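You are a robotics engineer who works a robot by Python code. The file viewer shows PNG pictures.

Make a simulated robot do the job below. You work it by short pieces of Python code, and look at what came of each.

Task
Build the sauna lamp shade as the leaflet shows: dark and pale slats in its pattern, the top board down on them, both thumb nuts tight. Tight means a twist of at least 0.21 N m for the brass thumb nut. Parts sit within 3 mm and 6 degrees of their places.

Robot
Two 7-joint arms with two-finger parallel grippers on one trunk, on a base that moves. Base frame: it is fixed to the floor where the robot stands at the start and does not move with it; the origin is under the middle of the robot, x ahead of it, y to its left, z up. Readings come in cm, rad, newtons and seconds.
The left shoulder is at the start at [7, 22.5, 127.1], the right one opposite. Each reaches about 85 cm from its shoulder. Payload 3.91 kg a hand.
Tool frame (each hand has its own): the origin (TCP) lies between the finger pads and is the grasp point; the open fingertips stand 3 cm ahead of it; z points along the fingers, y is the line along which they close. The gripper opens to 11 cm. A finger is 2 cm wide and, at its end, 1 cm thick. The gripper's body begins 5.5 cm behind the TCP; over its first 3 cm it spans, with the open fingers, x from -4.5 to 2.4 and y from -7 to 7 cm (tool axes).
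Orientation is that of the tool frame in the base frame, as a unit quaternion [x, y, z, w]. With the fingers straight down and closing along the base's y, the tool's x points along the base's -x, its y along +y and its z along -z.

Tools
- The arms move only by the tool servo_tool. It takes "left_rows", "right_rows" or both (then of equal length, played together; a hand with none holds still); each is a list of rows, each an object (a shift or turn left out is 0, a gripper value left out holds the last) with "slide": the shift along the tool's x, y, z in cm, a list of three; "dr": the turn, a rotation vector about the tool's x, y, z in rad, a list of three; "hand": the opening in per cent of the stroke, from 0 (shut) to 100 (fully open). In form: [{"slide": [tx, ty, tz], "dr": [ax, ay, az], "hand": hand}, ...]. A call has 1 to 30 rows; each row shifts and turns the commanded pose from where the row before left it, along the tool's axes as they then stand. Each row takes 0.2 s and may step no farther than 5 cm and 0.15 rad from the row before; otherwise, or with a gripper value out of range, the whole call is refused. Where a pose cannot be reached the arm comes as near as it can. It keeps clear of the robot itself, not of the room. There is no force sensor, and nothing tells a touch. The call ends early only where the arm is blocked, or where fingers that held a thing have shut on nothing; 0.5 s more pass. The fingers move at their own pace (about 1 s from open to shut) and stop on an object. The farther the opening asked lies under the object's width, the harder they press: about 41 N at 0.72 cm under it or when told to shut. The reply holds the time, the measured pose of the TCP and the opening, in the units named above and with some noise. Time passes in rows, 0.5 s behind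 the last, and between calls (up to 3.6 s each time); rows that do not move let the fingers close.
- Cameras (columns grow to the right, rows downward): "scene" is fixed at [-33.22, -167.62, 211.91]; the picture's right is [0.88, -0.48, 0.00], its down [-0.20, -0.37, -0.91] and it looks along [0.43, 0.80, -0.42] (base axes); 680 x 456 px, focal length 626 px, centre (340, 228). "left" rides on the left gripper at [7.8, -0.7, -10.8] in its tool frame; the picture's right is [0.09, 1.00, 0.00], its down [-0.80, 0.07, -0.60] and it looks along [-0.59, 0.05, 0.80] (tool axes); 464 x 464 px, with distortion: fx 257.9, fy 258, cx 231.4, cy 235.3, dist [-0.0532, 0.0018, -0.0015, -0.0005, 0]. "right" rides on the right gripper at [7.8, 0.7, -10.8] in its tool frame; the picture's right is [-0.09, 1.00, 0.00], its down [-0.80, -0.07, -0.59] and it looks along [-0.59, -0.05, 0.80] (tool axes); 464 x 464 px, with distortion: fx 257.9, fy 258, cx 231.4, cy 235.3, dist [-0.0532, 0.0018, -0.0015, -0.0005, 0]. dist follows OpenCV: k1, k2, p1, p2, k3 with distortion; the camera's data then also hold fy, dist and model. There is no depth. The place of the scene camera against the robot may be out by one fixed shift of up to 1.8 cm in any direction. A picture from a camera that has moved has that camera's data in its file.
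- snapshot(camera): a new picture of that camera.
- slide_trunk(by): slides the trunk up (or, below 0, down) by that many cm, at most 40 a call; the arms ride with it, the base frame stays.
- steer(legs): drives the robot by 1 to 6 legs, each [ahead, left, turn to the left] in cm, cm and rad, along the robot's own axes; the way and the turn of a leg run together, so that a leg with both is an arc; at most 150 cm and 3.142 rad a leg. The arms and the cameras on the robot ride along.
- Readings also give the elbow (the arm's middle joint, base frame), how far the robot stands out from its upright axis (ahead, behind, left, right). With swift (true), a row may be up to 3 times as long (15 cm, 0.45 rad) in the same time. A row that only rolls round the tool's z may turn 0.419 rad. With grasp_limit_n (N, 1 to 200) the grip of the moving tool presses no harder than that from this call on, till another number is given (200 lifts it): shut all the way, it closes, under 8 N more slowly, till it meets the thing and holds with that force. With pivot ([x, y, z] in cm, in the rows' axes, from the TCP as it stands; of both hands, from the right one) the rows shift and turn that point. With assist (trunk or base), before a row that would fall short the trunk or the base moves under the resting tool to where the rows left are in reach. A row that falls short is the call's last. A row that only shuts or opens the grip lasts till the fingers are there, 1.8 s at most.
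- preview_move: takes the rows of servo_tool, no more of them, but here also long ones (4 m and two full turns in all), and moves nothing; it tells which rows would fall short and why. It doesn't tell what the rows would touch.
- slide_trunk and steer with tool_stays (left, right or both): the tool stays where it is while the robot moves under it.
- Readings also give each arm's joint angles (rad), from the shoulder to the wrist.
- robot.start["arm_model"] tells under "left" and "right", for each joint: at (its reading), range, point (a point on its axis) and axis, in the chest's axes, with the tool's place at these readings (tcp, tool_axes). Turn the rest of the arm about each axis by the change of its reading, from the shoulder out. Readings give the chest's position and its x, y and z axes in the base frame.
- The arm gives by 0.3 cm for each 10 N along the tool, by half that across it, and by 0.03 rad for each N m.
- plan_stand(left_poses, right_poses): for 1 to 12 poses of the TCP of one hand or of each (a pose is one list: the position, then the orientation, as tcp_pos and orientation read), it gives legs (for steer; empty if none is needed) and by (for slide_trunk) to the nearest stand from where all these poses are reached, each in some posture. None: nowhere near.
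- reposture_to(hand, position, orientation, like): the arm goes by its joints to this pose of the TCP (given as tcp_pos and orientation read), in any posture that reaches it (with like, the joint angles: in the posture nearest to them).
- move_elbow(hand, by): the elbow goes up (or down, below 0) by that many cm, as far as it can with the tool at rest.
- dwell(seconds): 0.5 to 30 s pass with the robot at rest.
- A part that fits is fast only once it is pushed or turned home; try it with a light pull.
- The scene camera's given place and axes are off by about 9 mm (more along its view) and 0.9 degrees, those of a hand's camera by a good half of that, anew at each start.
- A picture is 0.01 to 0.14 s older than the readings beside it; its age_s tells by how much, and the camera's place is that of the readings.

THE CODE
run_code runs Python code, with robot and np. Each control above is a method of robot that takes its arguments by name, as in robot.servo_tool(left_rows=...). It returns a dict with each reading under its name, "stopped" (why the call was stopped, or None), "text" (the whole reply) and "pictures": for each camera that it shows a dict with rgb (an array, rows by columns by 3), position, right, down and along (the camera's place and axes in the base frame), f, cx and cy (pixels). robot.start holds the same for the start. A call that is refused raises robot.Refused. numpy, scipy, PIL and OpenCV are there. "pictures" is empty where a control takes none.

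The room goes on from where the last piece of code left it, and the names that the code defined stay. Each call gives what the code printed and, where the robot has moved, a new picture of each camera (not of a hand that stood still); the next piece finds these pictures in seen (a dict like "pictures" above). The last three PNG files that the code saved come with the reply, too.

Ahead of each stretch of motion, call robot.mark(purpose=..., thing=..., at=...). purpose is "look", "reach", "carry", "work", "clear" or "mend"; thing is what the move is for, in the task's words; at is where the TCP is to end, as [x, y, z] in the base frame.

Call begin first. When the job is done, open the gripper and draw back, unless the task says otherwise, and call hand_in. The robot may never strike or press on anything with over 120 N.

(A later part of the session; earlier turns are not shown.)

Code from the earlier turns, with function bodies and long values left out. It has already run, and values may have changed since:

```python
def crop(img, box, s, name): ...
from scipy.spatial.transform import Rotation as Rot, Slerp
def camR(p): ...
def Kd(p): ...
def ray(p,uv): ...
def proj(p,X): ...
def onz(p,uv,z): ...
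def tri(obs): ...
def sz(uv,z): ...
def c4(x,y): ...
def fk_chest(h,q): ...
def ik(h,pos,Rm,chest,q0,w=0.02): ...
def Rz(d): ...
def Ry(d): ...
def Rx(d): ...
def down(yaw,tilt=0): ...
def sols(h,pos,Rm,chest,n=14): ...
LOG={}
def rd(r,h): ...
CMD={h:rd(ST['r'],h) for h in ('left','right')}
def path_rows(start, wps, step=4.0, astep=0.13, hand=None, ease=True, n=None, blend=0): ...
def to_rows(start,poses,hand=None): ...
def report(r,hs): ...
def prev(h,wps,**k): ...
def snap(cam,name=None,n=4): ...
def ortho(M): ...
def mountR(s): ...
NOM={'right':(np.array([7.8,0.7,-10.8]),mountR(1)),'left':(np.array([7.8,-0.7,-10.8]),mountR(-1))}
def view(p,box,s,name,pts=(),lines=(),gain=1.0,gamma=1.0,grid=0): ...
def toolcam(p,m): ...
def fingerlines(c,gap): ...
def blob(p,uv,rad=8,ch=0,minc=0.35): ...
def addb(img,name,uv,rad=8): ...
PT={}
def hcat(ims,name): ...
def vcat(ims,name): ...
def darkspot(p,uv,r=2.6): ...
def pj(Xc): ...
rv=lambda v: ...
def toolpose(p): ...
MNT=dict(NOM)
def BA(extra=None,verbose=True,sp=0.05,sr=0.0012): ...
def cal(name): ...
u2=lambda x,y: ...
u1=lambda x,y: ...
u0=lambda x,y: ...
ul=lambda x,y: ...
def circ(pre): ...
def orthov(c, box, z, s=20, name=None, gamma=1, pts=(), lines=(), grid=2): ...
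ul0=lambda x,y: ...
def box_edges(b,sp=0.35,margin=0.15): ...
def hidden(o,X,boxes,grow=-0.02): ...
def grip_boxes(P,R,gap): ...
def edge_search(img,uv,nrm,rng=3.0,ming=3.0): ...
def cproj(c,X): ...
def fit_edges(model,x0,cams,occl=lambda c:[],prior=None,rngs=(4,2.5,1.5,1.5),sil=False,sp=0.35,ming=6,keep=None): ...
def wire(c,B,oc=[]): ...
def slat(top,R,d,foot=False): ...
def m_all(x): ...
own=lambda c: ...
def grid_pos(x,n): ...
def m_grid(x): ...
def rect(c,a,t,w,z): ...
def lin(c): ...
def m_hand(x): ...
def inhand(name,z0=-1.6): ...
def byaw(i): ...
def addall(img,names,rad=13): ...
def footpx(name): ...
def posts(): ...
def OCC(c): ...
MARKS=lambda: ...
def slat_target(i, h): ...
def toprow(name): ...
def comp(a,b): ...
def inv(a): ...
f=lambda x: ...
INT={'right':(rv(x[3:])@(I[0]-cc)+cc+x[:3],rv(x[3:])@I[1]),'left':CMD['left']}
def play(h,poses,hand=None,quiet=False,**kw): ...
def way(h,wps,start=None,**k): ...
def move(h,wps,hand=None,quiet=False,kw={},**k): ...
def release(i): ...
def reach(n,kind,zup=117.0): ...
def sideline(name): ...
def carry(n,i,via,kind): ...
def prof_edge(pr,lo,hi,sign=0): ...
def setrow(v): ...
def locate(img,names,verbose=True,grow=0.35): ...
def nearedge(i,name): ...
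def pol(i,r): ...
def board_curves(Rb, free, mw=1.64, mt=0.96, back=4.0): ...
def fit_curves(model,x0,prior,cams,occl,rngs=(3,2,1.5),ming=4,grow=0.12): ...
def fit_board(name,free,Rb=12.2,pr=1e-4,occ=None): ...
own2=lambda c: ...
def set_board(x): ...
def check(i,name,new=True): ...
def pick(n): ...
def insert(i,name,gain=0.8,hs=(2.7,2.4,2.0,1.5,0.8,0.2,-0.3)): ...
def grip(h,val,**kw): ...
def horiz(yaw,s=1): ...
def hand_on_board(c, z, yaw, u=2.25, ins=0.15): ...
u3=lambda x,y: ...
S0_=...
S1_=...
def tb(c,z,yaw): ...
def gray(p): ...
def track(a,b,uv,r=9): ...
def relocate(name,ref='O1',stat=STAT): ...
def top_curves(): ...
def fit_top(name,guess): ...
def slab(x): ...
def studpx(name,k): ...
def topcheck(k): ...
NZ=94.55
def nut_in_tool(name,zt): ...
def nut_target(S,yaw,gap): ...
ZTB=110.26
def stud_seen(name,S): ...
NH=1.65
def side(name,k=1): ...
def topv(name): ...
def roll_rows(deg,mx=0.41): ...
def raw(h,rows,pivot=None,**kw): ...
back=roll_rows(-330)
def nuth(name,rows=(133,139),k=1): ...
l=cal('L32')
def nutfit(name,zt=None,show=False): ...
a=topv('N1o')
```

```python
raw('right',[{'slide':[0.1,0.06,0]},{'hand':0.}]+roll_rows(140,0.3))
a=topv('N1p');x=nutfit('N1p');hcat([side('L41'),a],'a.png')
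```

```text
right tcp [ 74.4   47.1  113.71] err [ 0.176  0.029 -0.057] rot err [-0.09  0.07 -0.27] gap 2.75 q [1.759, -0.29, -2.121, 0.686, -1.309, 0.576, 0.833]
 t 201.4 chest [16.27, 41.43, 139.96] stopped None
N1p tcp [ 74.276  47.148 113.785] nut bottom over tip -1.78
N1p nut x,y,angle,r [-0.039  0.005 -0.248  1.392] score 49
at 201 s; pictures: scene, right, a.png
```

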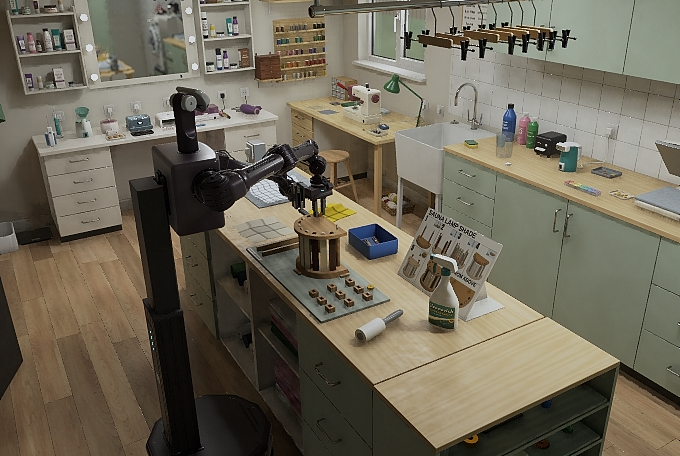

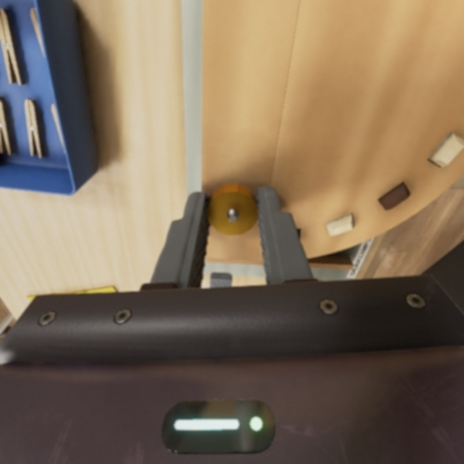

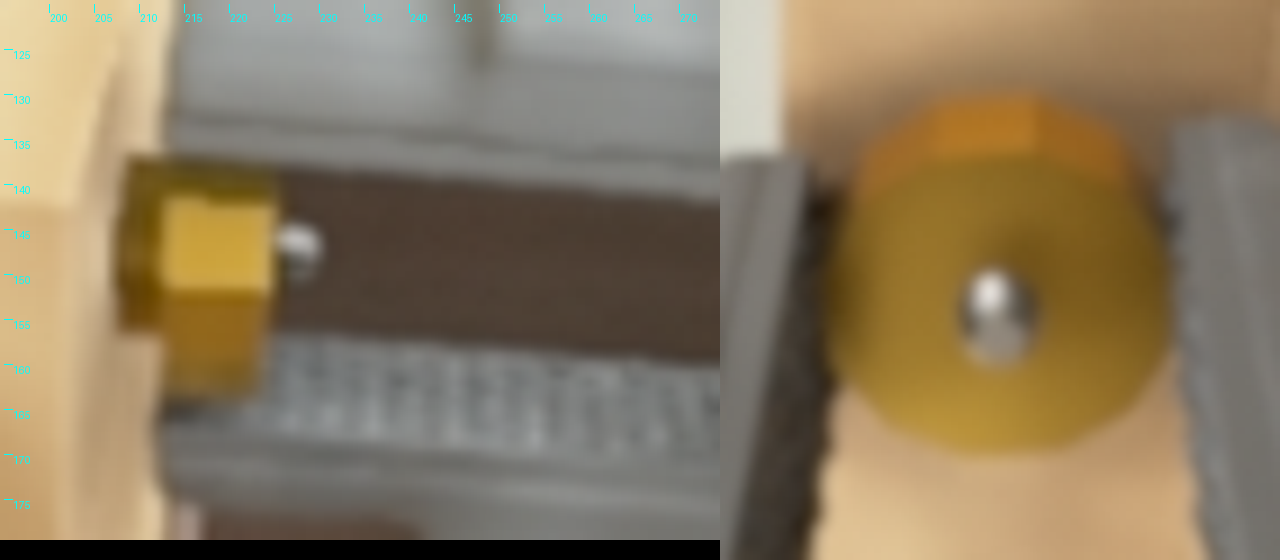

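```python
raw('right',roll_rows(100,0.3))
a=topv('N1q');x=nutfit('N1q');hcat([side('L42'),a],'a.png');nuth('L42')
```

```text
right tcp [ 74.38  47.14 113.68] err [ 0.156  0.069 -0.087] rot err [ 0.11  0.57 -0.11] gap 2.75 q [1.751, -0.3, -2.126, 0.661, -1.316, 0.588, 2.562]
 t 203.2 chest [16.22, 41.47, 139.99] stopped None
N1q tcp [ 74.347  47.184 113.719] nut bottom over tip -1.85
N1q nut x,y,angle,r [-0.01   0.002  0.158  1.42 ] score 44
L42 nut top col 224.87 ref shift [-0.35 -0.13] [-0.38 -0.1 ] net 225.23
at 203 s; pictures: scene, right, a.png
```

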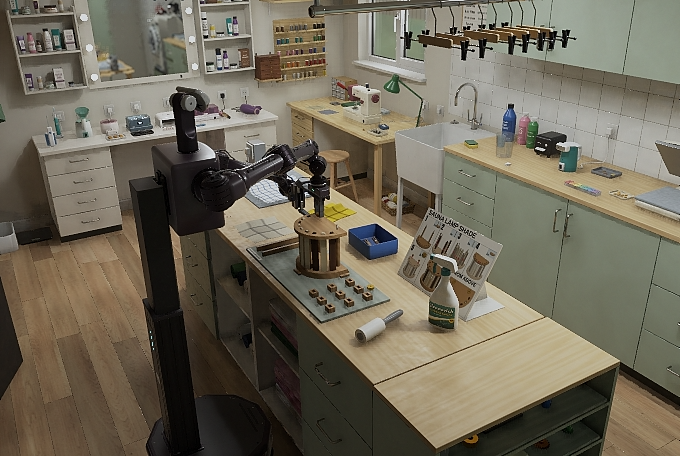

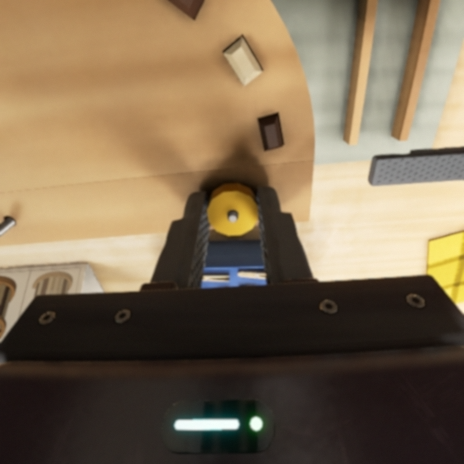

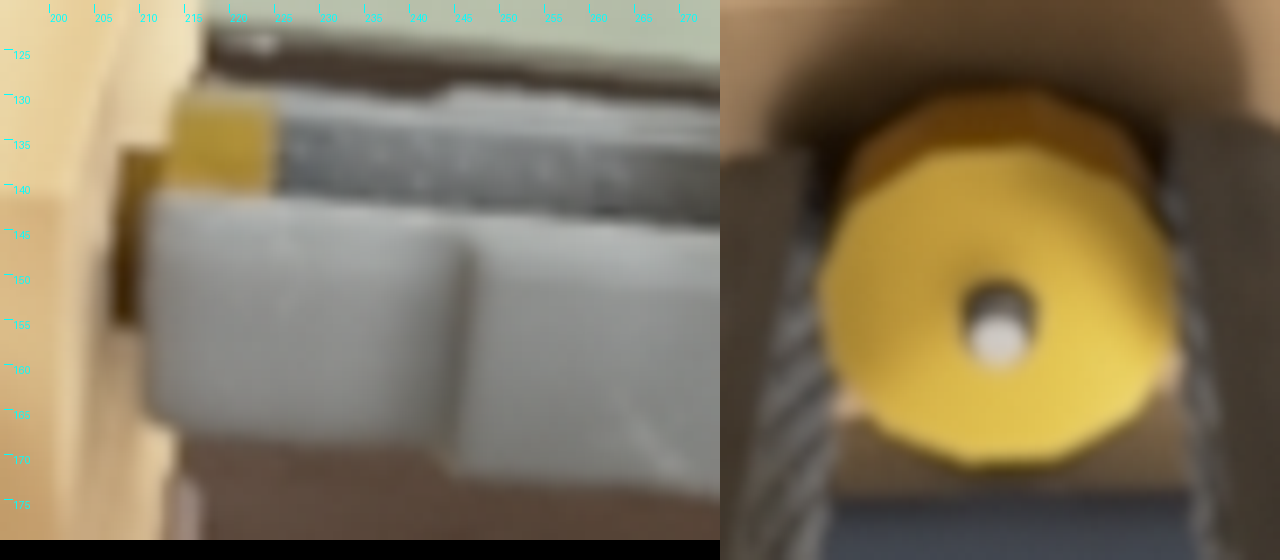

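```python
raw('right',[{'hand':32.}]+roll_rows(-270))
topv('N1r');x=nutfit('N1r',toolpose(LOG['N1r'])[0][2]-111.78)
raw('right',[{'slide':[float(.7*x[0]),float(.7*x[1]),0]},{'hand':0.}]+roll_rows(130,0.3))
a=topv('N1s');x=nutfit('N1s');hcat([side('L43'),a],'a.png')
```

```text
right tcp [ 74.43  47.12 113.74] err [ 0.206  0.049 -0.027] rot err [-0.16  0.32  0.16] gap 3.59 q [1.857, -0.295, -2.314, 0.824, -1.093, 0.749, -1.943]
 t 206.8 chest [16.29, 41.52, 139.97] stopped None
N1r tcp [ 74.307  47.077 113.751] nut bottom over tip -1.82
N1r nut x,y,angle,r [ 0.055 -0.027  1.756  1.396] score 48
right tcp [ 74.24  47.11 113.62] err [ 0.035  0.001 -0.147] rot err [ 0.37  0.35 -0.49] gap 2.75 q [1.763, -0.29, -2.136, 0.691, -1.292, 0.595, 0.148]
 t 210.0 chest [16.23, 41.47, 139.95] stopped None
N1s tcp [ 74.309  47.194 113.657] nut bottom over tip -1.91
N1s nut x,y,angle,r [0.093 0.007 0.261 1.372] score 43
at 210 s; pictures: scene, right, a.png
```

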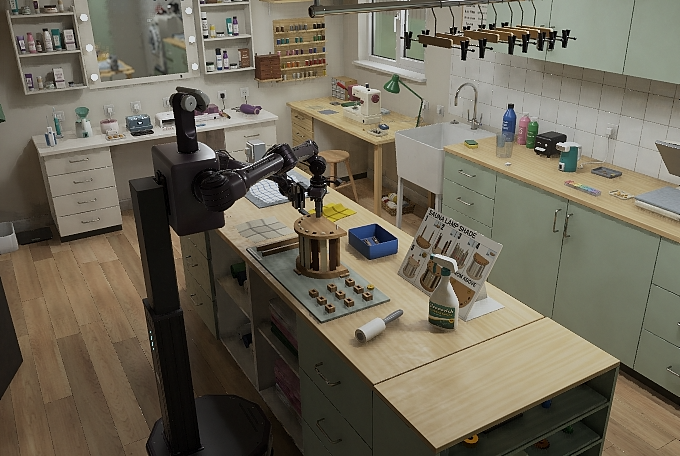

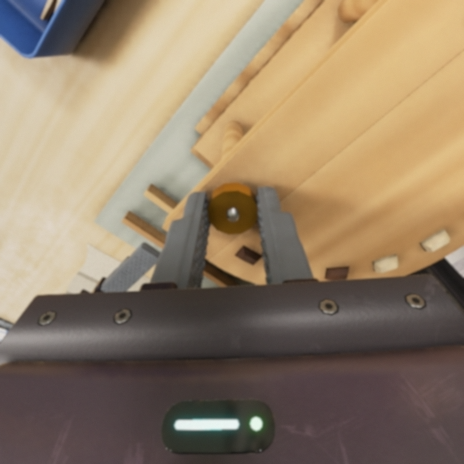

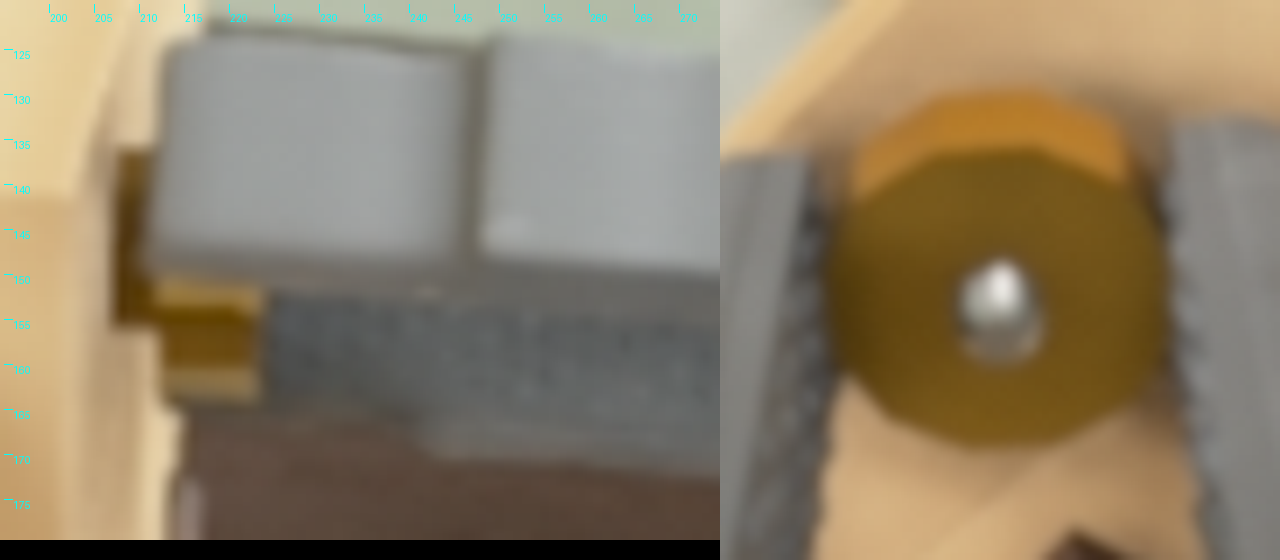

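```python
raw('right',roll_rows(140,0.3))
a=topv('N1t');x=nutfit('N1t');hcat([side('L44'),a],'a.png');nuth('L44')
hcat([view(LOG[n],(198,125,234,165),14,None,grid=5,gamma=.6) for n in('L40','L42','L44')],'b.png')
```

```text
right tcp [ 74.43  47.19 113.63] err [ 0.225  0.081 -0.137] rot err [-0.23 -0.11 -0.11] gap 2.78 q [1.749, -0.291, -2.1, 0.67, -1.326, 0.553, 2.56]
 t 212.5 chest [16.49, 41.53, 140.09] stopped None
N1t tcp [ 74.428  47.243 113.702] nut bottom over tip -1.86
N1t nut x,y,angle,r [0.245 0.005 2.049 1.411] score 33
L44 nut top col 224.74 ref shift [0.03 0.33] [0.02 0.35] net 224.72
at 213 s; pictures: scene, right, a.png, b.png
```

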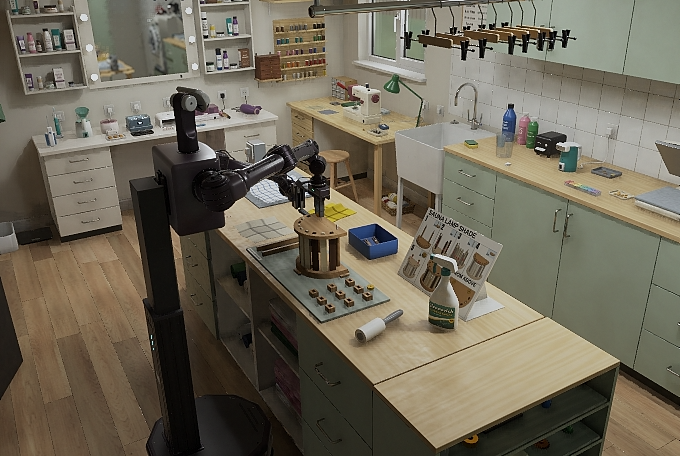

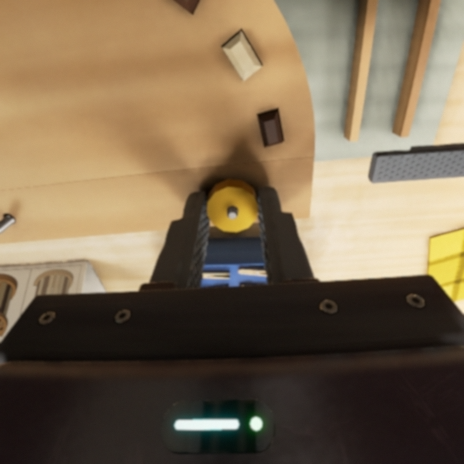

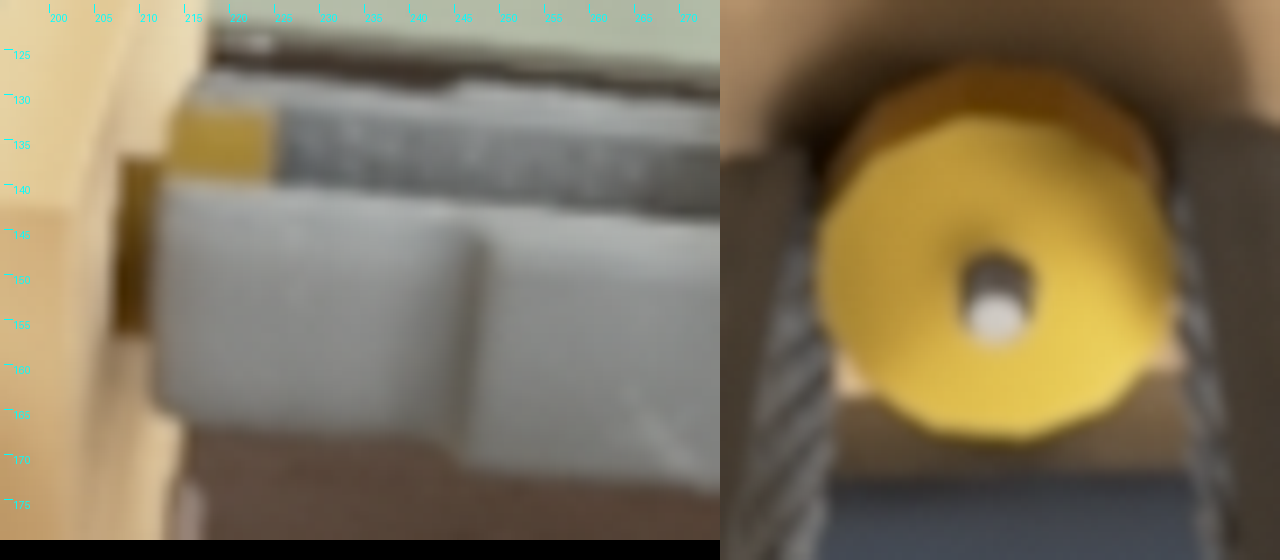

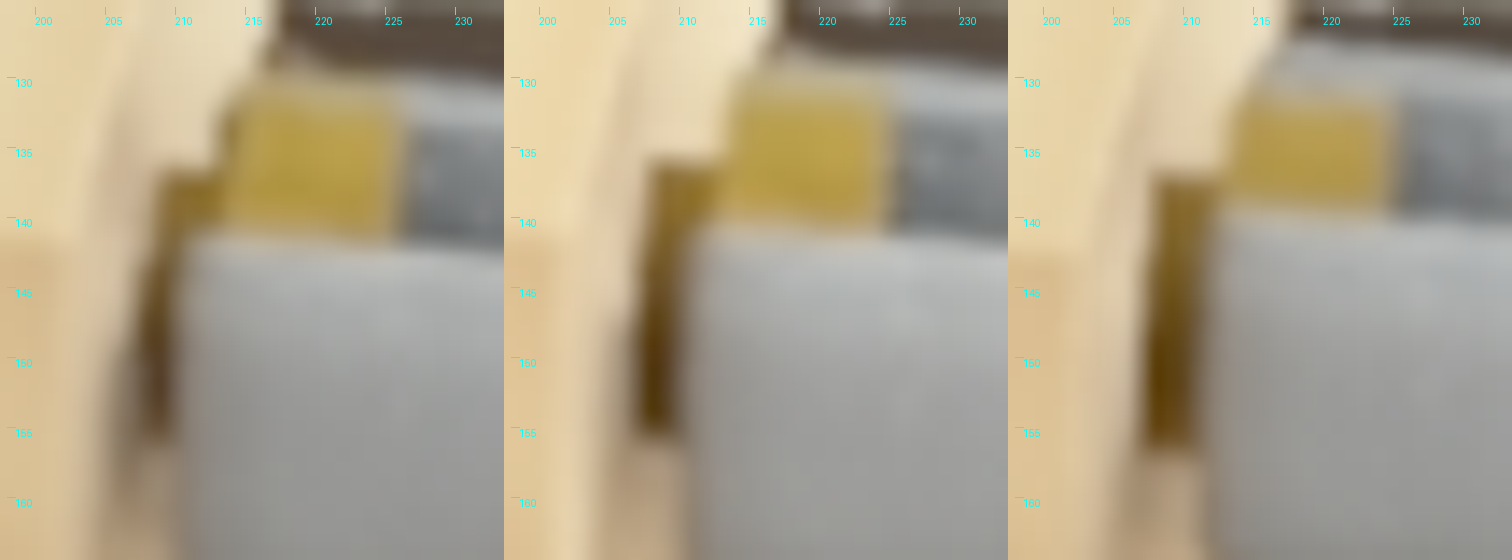

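```python
def yawcam(name):
    R=ortho(camR(LOG[name]))@NOM['right'][1].T;return np.degrees(Rot.from_matrix(R@LOG[name]['cmd'][1].T).as_rotvec()[2])
raw('right',[{'hand':0.}]+roll_rows(20,0.1),grasp_limit_n=36)
topv('N1u');nutfit('N1u')
print({n:round(yawcam(n),2) for n in('N1j','N1l','N1n','N1p','N1q','N1s','N1t','N1u')})
def nutortho(name,S,z=111.75): return orthov(cal(name),(S[0]-2.2,S[0]+2.2,S[1]-2.2,S[1]+2.2),z,100,gamma=.8,grid=1)
hcat([nutortho(n,S1_) for n in('N1q','N1t','N1u')],'a.png');side('L45');nuth('L45')
```

```text
right tcp [ 74.41  47.14 113.72] err [ 0.205  0.031 -0.047] rot err [-0.07  0.25  0.66] gap 2.74 q [1.71, -0.305, -2.026, 0.595, -1.396, 0.483, 2.819]
 t 214.1 chest [16.35, 41.35, 140.06] stopped None
N1u tcp [ 74.335  47.082 113.764] nut bottom over tip -1.80
N1u nut x,y,angle,r [ 0.195  0.022 -4.856  1.403] score 46
{'N1j': np.float64(-0.14), 'N1l': np.float64(-0.1), 'N1n': np.float64(-0.37), 'N1p': np.float64(-0.24), 'N1q': np.float64(-0.15), 'N1s': np.float64(-0.35), 'N1t': np.float64(-0.21), 'N1u': np.float64(0.73)}
L45 nut top col 250.87 ref shift [-0.26  0.79] [-0.2   2.83] net 251.11
at 214 s; pictures: scene, right, a.png
```

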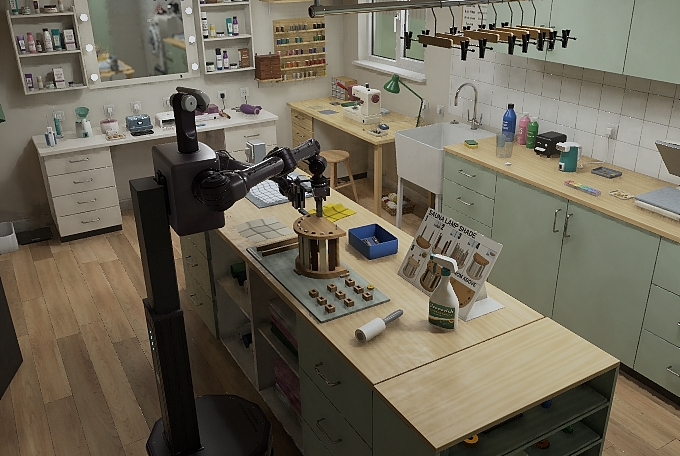

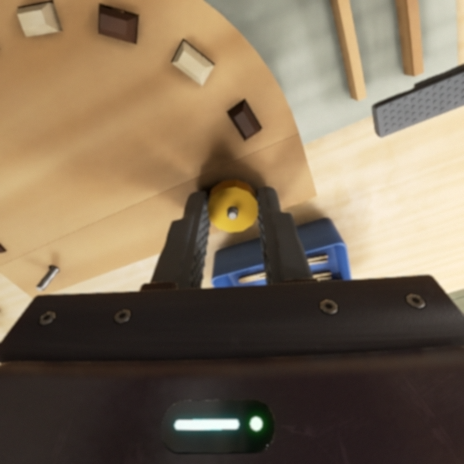

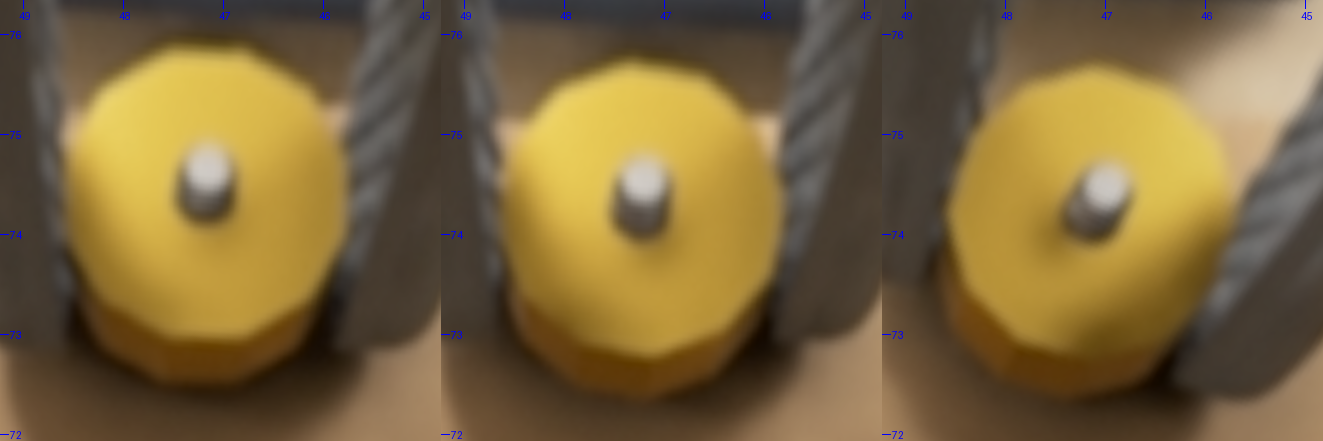

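```python
def polyfit(cams,c0,z):
    def model(x):
        P=[];D=[]
        for k in range(12):
            R=Rz(x[2]+30*k)
            for t in(-.22,-.11,0,.11,.22): P.append(np.array([x[0],x[1],z])+R@[x[3],t,0]);D.append(R@[0,1,0])
        return np.array(P),np.array(D)
    out=[]
    for ph in(0,7.5,15,22.5):
        s=fit_curves(model,[c0[0],c0[1],ph,1.4],np.array([.1,.1,20,.02]),cams,lambda c:[],rngs=(1.5,1.2,1.0),ming=2);out.append((round(s.cost,1),s.x.round(2).tolist()))
    return sorted(out)
for n in('GC1','GC2','GB1'): print(n,polyfit([cal(n)],PT['N1'],92.7)[:2])
S40=snap('scene','S40',8);l=cal('L45');uv=cproj(l,PT['N1'])[0];u,v=int(uv[0]),int(uv[1])
hcat([nutortho('GC1',PT['N1'],92.7),view(l,(u-30,v-25,u+20,v+25),9,None,pts=[uv]),view(S40,(345,270,395,310),10,None)],'a.png')
```

```text
GC1 [(np.float64(1.6), [78.1, 12.43, 0.47, 1.39]), (np.float64(1.7), [78.1, 12.43, 2.62, 1.39])]
GC2 [(np.float64(1.9), [78.12, 12.46, 0.74, 1.39]), (np.float64(2.1), [78.12, 12.46, 1.44, 1.4])]
GB1 [(np.float64(2.3), [78.12, 12.47, -0.69, 1.41]), (np.float64(2.3), [78.12, 12.47, 27.76, 1.41])]
at 214 s; pictures: a.png
```

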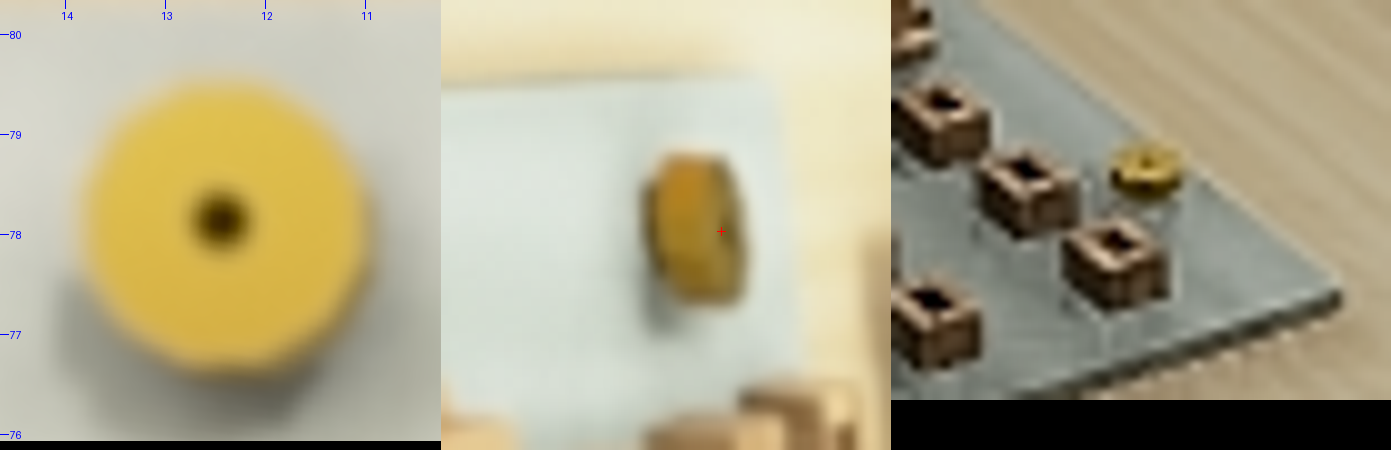

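```python
robot.mark(purpose='clear',thing='thumb nut',at=[74.2,47.1,118])
grip('right',32)
N=PT['N1'].copy()
robot.mark(purpose='reach',thing='second thumb nut',at=[float(N[0]),float(N[1]),NZ])
CMD['right']=INT['right'];p,R=CMD['right']
up=[(p+[0,0,1.2],R),(p+[0,0,3.2],R)]
ps=up+way('right',[([75.2,38,118.5],down(35)),([77.3,21,117.5],down(110)),(np.r_[N[:2]+[0,.5],108],down(160)),(np.r_[N[:2],NZ+3.2],down(181.1))],start=up[-1],blend=1.2,step=3.6,astep=0.145)
print(len(ps))
play('right',ps,hand={4:44})
snap('right','N2a',6);c=cal('N2a');uv=cproj(c,N)[0];print(onz(c,darkspot(LOG['N2a'],uv,3.5),92.7),N)
view(c,(170,130,300,240),6,'a.png',pts=[uv],grid=10)
```

```text
right tcp [ 74.27  47.06 113.74] err [ 0.065 -0.049 -0.027] rot err [0.04 0.23 0.08] gap 3.54 q [1.714, -0.286, -2.004, 0.623, -1.396, 0.463, 2.84]
 t 215.9 chest [16.37, 41.43, 139.93] stopped None
28
right tcp [78.1  12.14 98.01] err [-0.041 -0.319  0.26 ] rot err [-0.11 -0.   -0.07] gap 4.85 q [1.515, 0.377, -2.239, 0.778, -1.009, 0.424, -1.042]
 t 222.0 chest [16.39, 41.29, 139.9] stopped None
[78.153 12.533 92.7  ] [78.141 12.459 92.698]
at 222 s; pictures: scene, right, a.png
```

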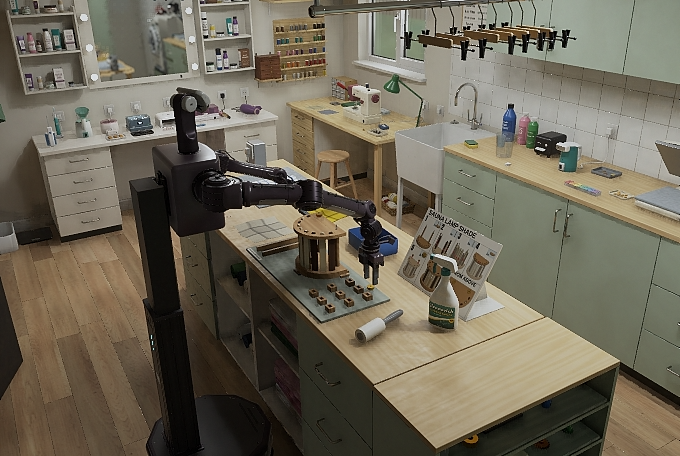

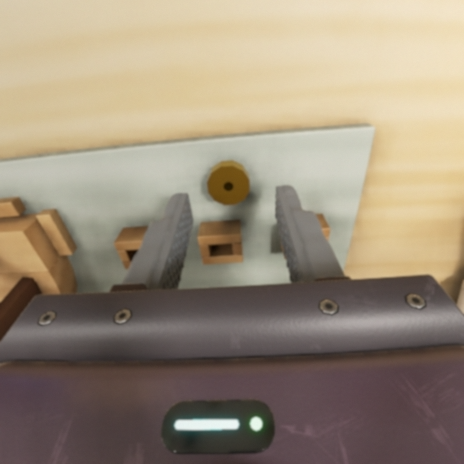

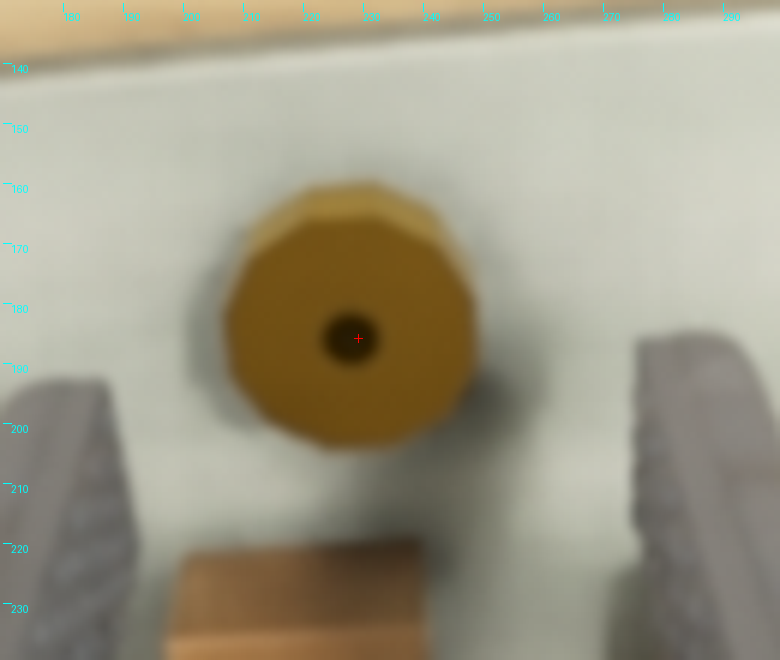

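```python
CMD['right']=(c['tool'][0],down(181.1));p=CMD['right'][0];g=np.array([78.153,12.533,NZ])
play('right',[(q,down(181.1)) for q in(p+(g-p)*[.7,.7,.3],p+(g-p)*[1,1,.75],g)])
snap('right','N2b',2)
grip('right',0,grasp_limit_n=20)
snap('right','N2c',6);zt=(cal('N2c')['tool'][0][2]+cal('N2b')['tool'][0][2])/2-92.70;NT,ct=nut_in_tool('N2c',zt);print(NT)
snap('left','L46',6);a=gray(LOG['L30']);b=gray(LOG['L46'])
for uv in((226,110),(213,90),(195,188),(160,60),(85,76),(10,95)): print(uv,track(a,b,uv,8))
hcat([view(LOG[n],(0,50,250,250),3,None) for n in('L30','L46')],'a.png')
```

```text
right tcp [78.31 12.54 94.5 ] err [ 0.157  0.007 -0.05 ] rot err [-0.11 -0.   -0.18] gap 4.85 q [1.419, 0.3, -2.264, 0.635, -0.956, 0.463, -1.047]
 t 223.6 chest [16.4, 41.29, 139.9] stopped None
right tcp [78.33 12.58 94.52] err [ 0.177  0.047 -0.03 ] rot err [-0.    0.11 -0.07] gap 2.77 q [1.417, 0.297, -2.265, 0.628, -0.956, 0.469, -1.051]
 t 225.3 chest [16.39, 41.29, 139.9] stopped None
N2c nut hole in tool [-0.124  0.001  0.3  ]
[-0.124  0.001  1.837]
(226, 110) (array([227.728, 110.302]), np.float64(0.8366750010908683))
(213, 90) (array([213.419,  87.591]), np.float64(0.7416464539636751))
(195, 188) (array([194.615, 188.132]), np.float64(0.3984409807698377))
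(160, 60) (array([159.534,  61.825]), np.float64(0.9582160225121615))
(85, 76) (array([84.965, 76.571]), np.float64(0.5245839524379802))
(10, 95) (array([10.286, 95.936]), np.float64(0.3385056747630249))
at 225 s; pictures: scene, right, a.png
```

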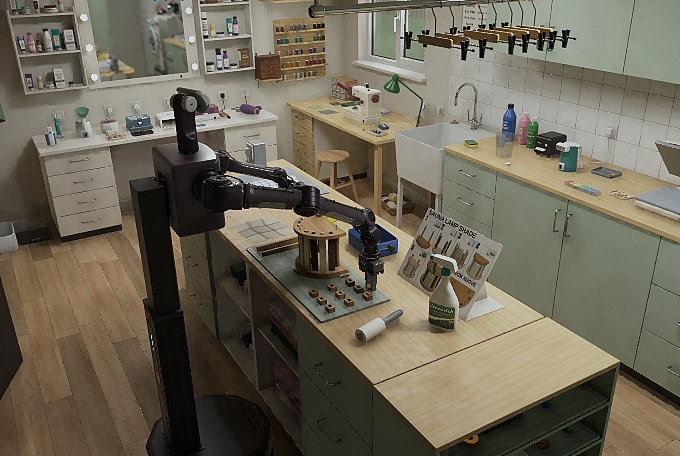

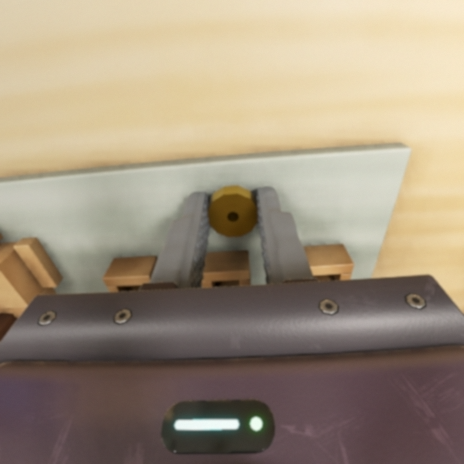

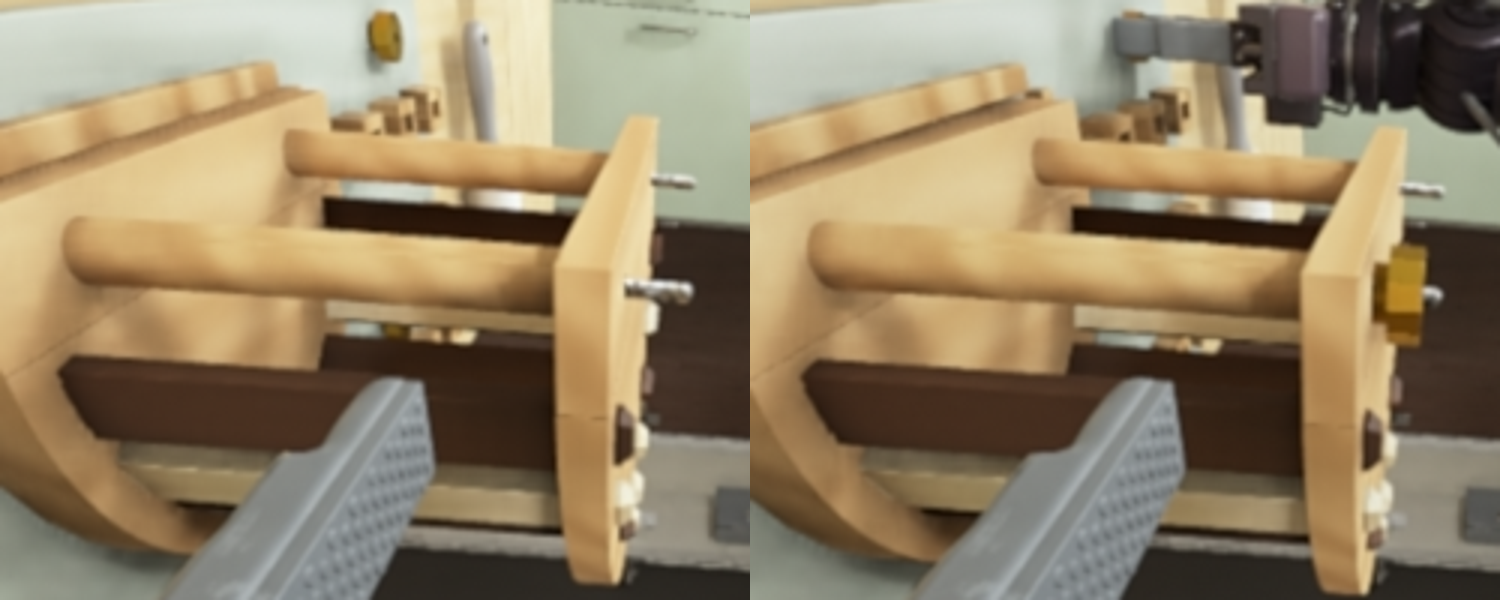

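```python
X0=S0_+[-0.32,0,0];Y2=315
robot.mark(purpose='carry',thing='second thumb nut',at=[float(v) for v in nut_target(X0,Y2,-1.65)[0]])
CMD['right']=INT['right'];p,R=CMD['right']
ps=way('right',[(p+[0,0,4],R),(p+[-.5,2.5,20],down(240)),([76,23,119],down(280)),nut_target(X0,Y2,2.2),nut_target(X0,Y2,0.7)],blend=0.8,step=3.6,astep=0.145)
play('right',ps+[ps[-1]])
snap('right','N2d',6);c=cal('N2d');nut_in_tool('N2d',NT[2])
a=np.radians(np.arange(0,361,15));ring=lambda X,r,z:cproj(c,np.r_[X[:2],z]+np.stack([r*np.cos(a),r*np.sin(a),0*a],1))
hcat([view(c,(214,165,254,205),18,None,lines=[ring(X0,.42,ZTB)],grid=5),side('L47',0)],'a.png');print(cproj(c,np.r_[X0[:2],ZTB]))
```

```text
right tcp [ 74.07  31.92 116.32] err [ 0.062 -0.213 -0.048] rot err [-0.11  0.04 -0.18] gap 2.77 q [2.03, 0.157, -2.297, 1.286, -1.063, 0.604, -2.805]
 t 230.4 chest [16.31, 41.44, 140.04] stopped None
N2d nut hole in tool [-0.124  0.003  0.284]
[[233.769 180.927]]
at 230 s; pictures: scene, right, a.png
```

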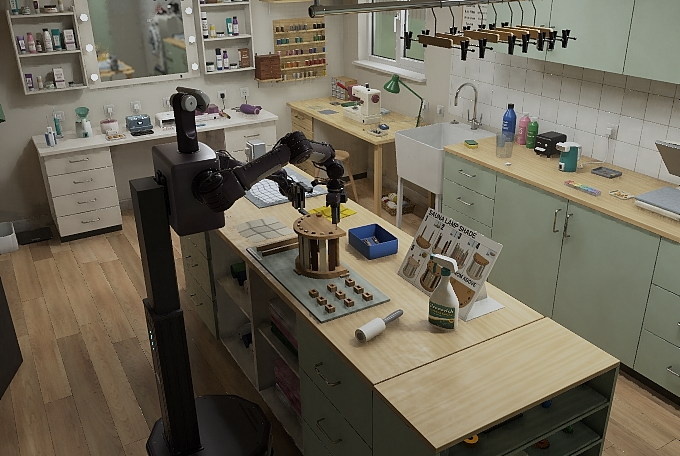

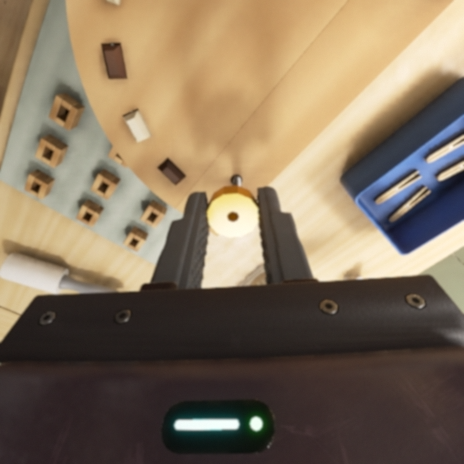

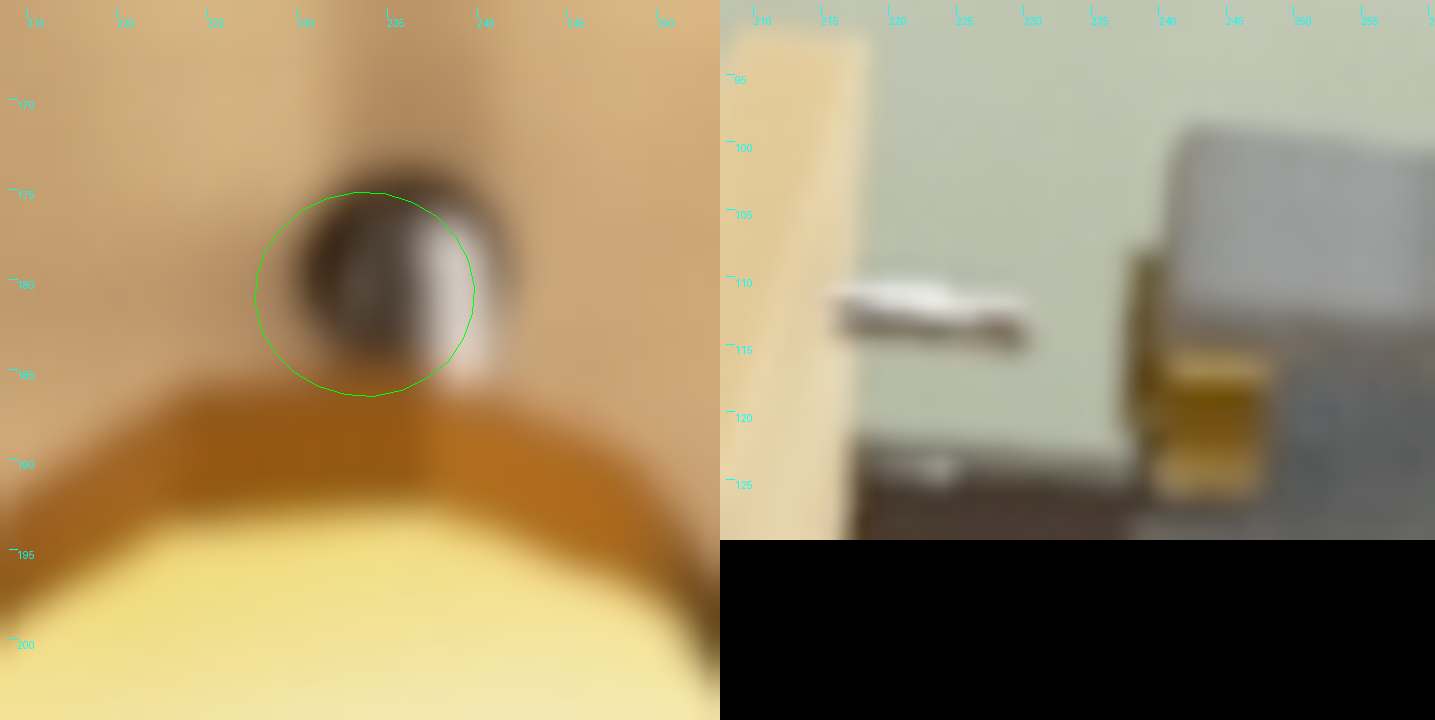

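```python
X0=np.r_[onz(c,(236.4,179.5),ZTB)[:2],S0_[2]];P,R=c['tool'];print('nut bottom minus stud',P+R@(NT+[0,0,NH])-X0)
CMD['right']=c['tool']
play('right',[nut_target(X0,Y2,g) for g in(0.55,0.35,0.15,-0.05,-0.25,-0.45)])
hcat([side('L48',0),topv('N2e')],'a.png');nut_in_tool('N2e',NT[2]);
```

```text
nut bottom minus stud [-0.023 -0.353  0.758]
right tcp [ 74.16  32.19 115.38] err [ 0.083 -0.14   0.162] rot err [-0.26 -0.02 -0.18] gap 2.77 q [2.005, 0.147, -2.299, 1.272, -1.051, 0.59, -2.798]
 t 232.0 chest [16.3, 41.43, 140.04] stopped None
N2e tcp [ 74.174  32.308 115.388] nut bottom over tip -0.27
N2e nut hole in tool [-0.125  0.003  0.282]
at 232 s; pictures: scene, right, a.png
```

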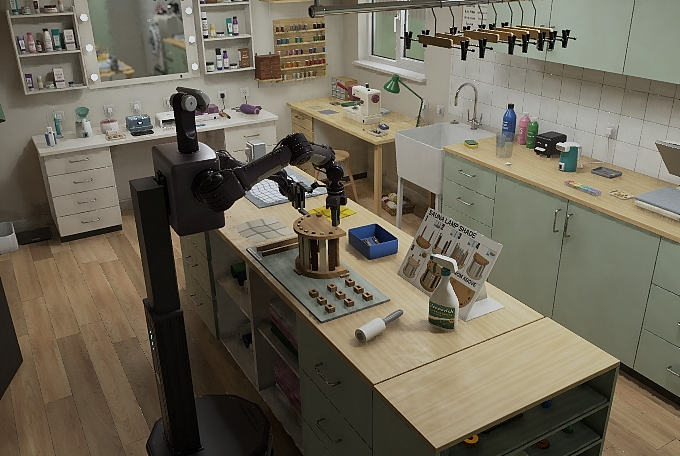

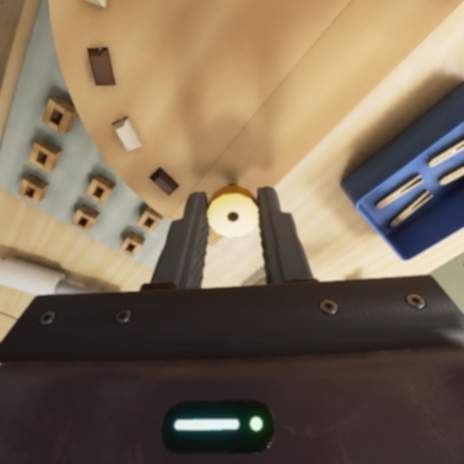

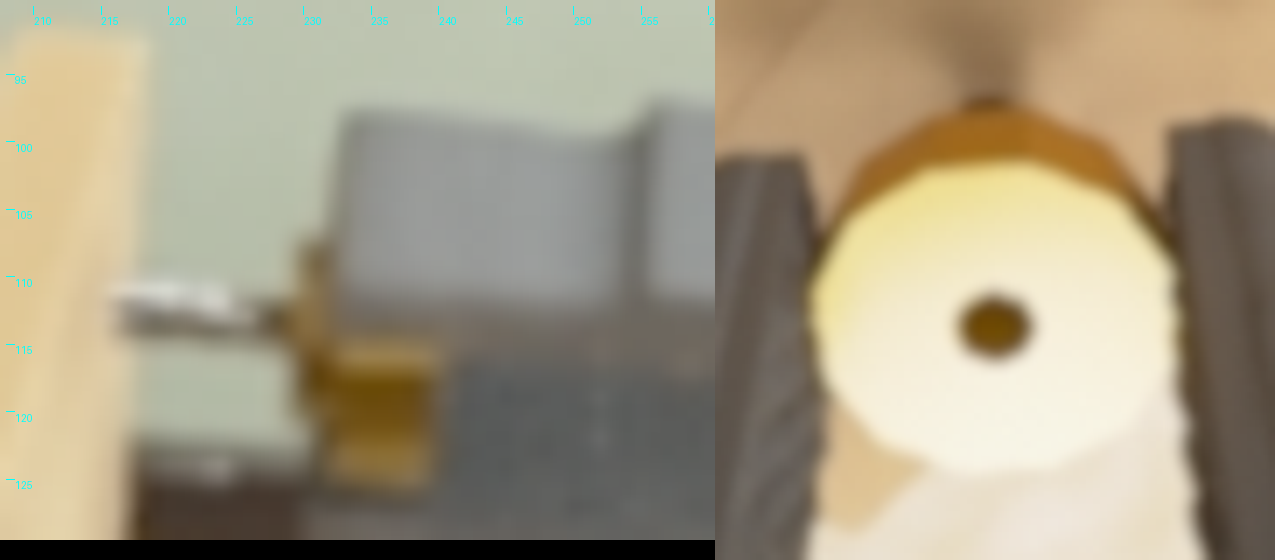

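```python
robot.mark(purpose='work',thing='second thumb nut',at=[74.15,32.3,113.7])
play('right',[nut_target(X0,Y2,g) for g in(-0.7,-1.05)])
a=topv('N2f');z=toolpose(LOG['N2f'])[0][2]
if z<114.95:
    play('right',[nut_target(X0,Y2,g) for g in(-1.5,-1.85,-2.05)])
hcat([side('L49',0),topv('N2g')],'a.png')
```

```text
right tcp [ 74.17  32.36 114.75] err [0.093 0.03  0.132] rot err [-0.36  0.03 -0.18] gap 2.77 q [1.993, 0.143, -2.302, 1.269, -1.044, 0.583, -2.794]
 t 232.8 chest [16.3, 41.4, 140.04] stopped None
N2f tcp [ 74.175  32.408 114.776] nut bottom over tip -0.89
right tcp [ 74.16  32.19 113.91] err [ 0.083 -0.14   0.292] rot err [-0.3  -0.12 -0.43] gap 2.77 q [1.976, 0.141, -2.306, 1.264, -1.033, 0.569, -2.793]
 t 233.8 chest [16.37, 41.4, 140.1] stopped None
N2g tcp [ 74.163  32.261 113.929] nut bottom over tip -1.73
at 234 s; pictures: scene, right, a.png
```

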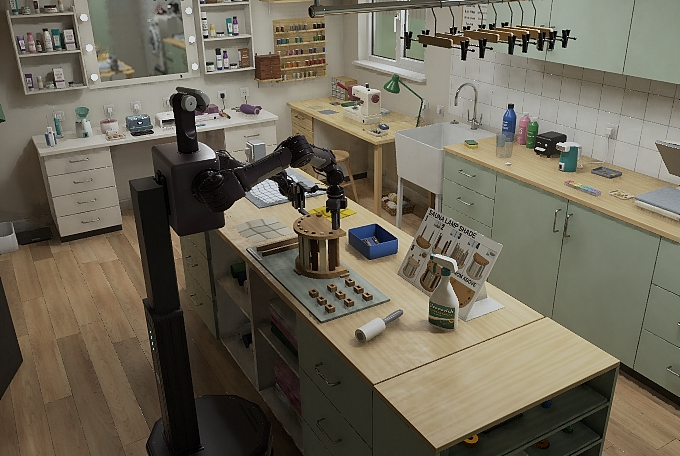

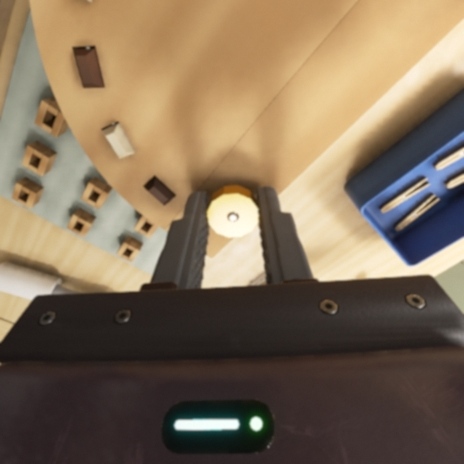

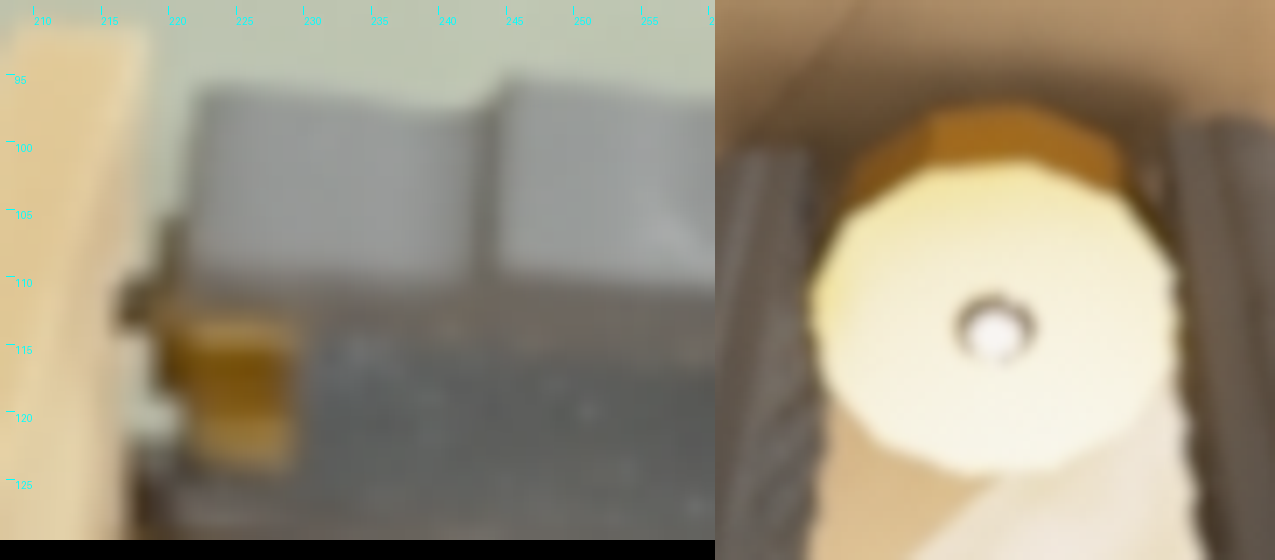

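```python
print(robot.preview_move(right_rows=roll_rows(325)+roll_rows(-330))['text'])
raw('right',[{'slide':[0,0,0.08]}]+roll_rows(325),pivot=[-0.11,0,0])
a=topv('N2h');s1=side('L50',0)
def nuth0(name):
    a=lin(LOG[name])['rgb'];b=(a[...,0]-a[...,2]);top=prof_edge(b[103:107].mean(0)[:,None],223,236,-1)[0];ref=prof_edge(b[93:97].mean(0)[:,None],214,222,-1)[0]
    print(name,'nut top over board px %.2f'%(top-ref))
nuth0('L50')
raw('right',[{'hand':32.}]+[{'slide':[-0.11,0,-0.2]}]+roll_rows(-330))
b=topv('N2i');x=nutfit('N2i',toolpose(LOG['N2i'])[0][2]-112.05)
hcat([s1,a,b],'a.png')
```

```text
every row is in reach
right tcp [ 74.15  32.07 113.83] err [ 0.103 -0.201  0.292] rot err [-0.11  0.01 -0.1 ] gap 2.77 q [1.808, 0.223, -1.998, 1.173, -1.309, 0.354, 2.695]
 t 237.3 chest [16.38, 41.36, 140.06] stopped None
N2h tcp [ 74.182  32.12  113.835] nut bottom over tip -1.83
L50 nut top over board px 12.70
right tcp [ 74.21  32.28 113.87] err [0.055 0.028 0.132] rot err [-0.14  0.29  0.01] gap 3.55 q [1.988, 0.131, -2.339, 1.269, -0.997, 0.595, -2.864]
 t 241.5 chest [16.29, 41.34, 140.11] stopped None
N2i tcp [ 74.178  32.306 113.93 ] nut bottom over tip -1.73
N2i nut x,y,angle,r [-0.125 -0.11  -0.423  1.426] score 55
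at 241 s; pictures: scene, right, a.png
```

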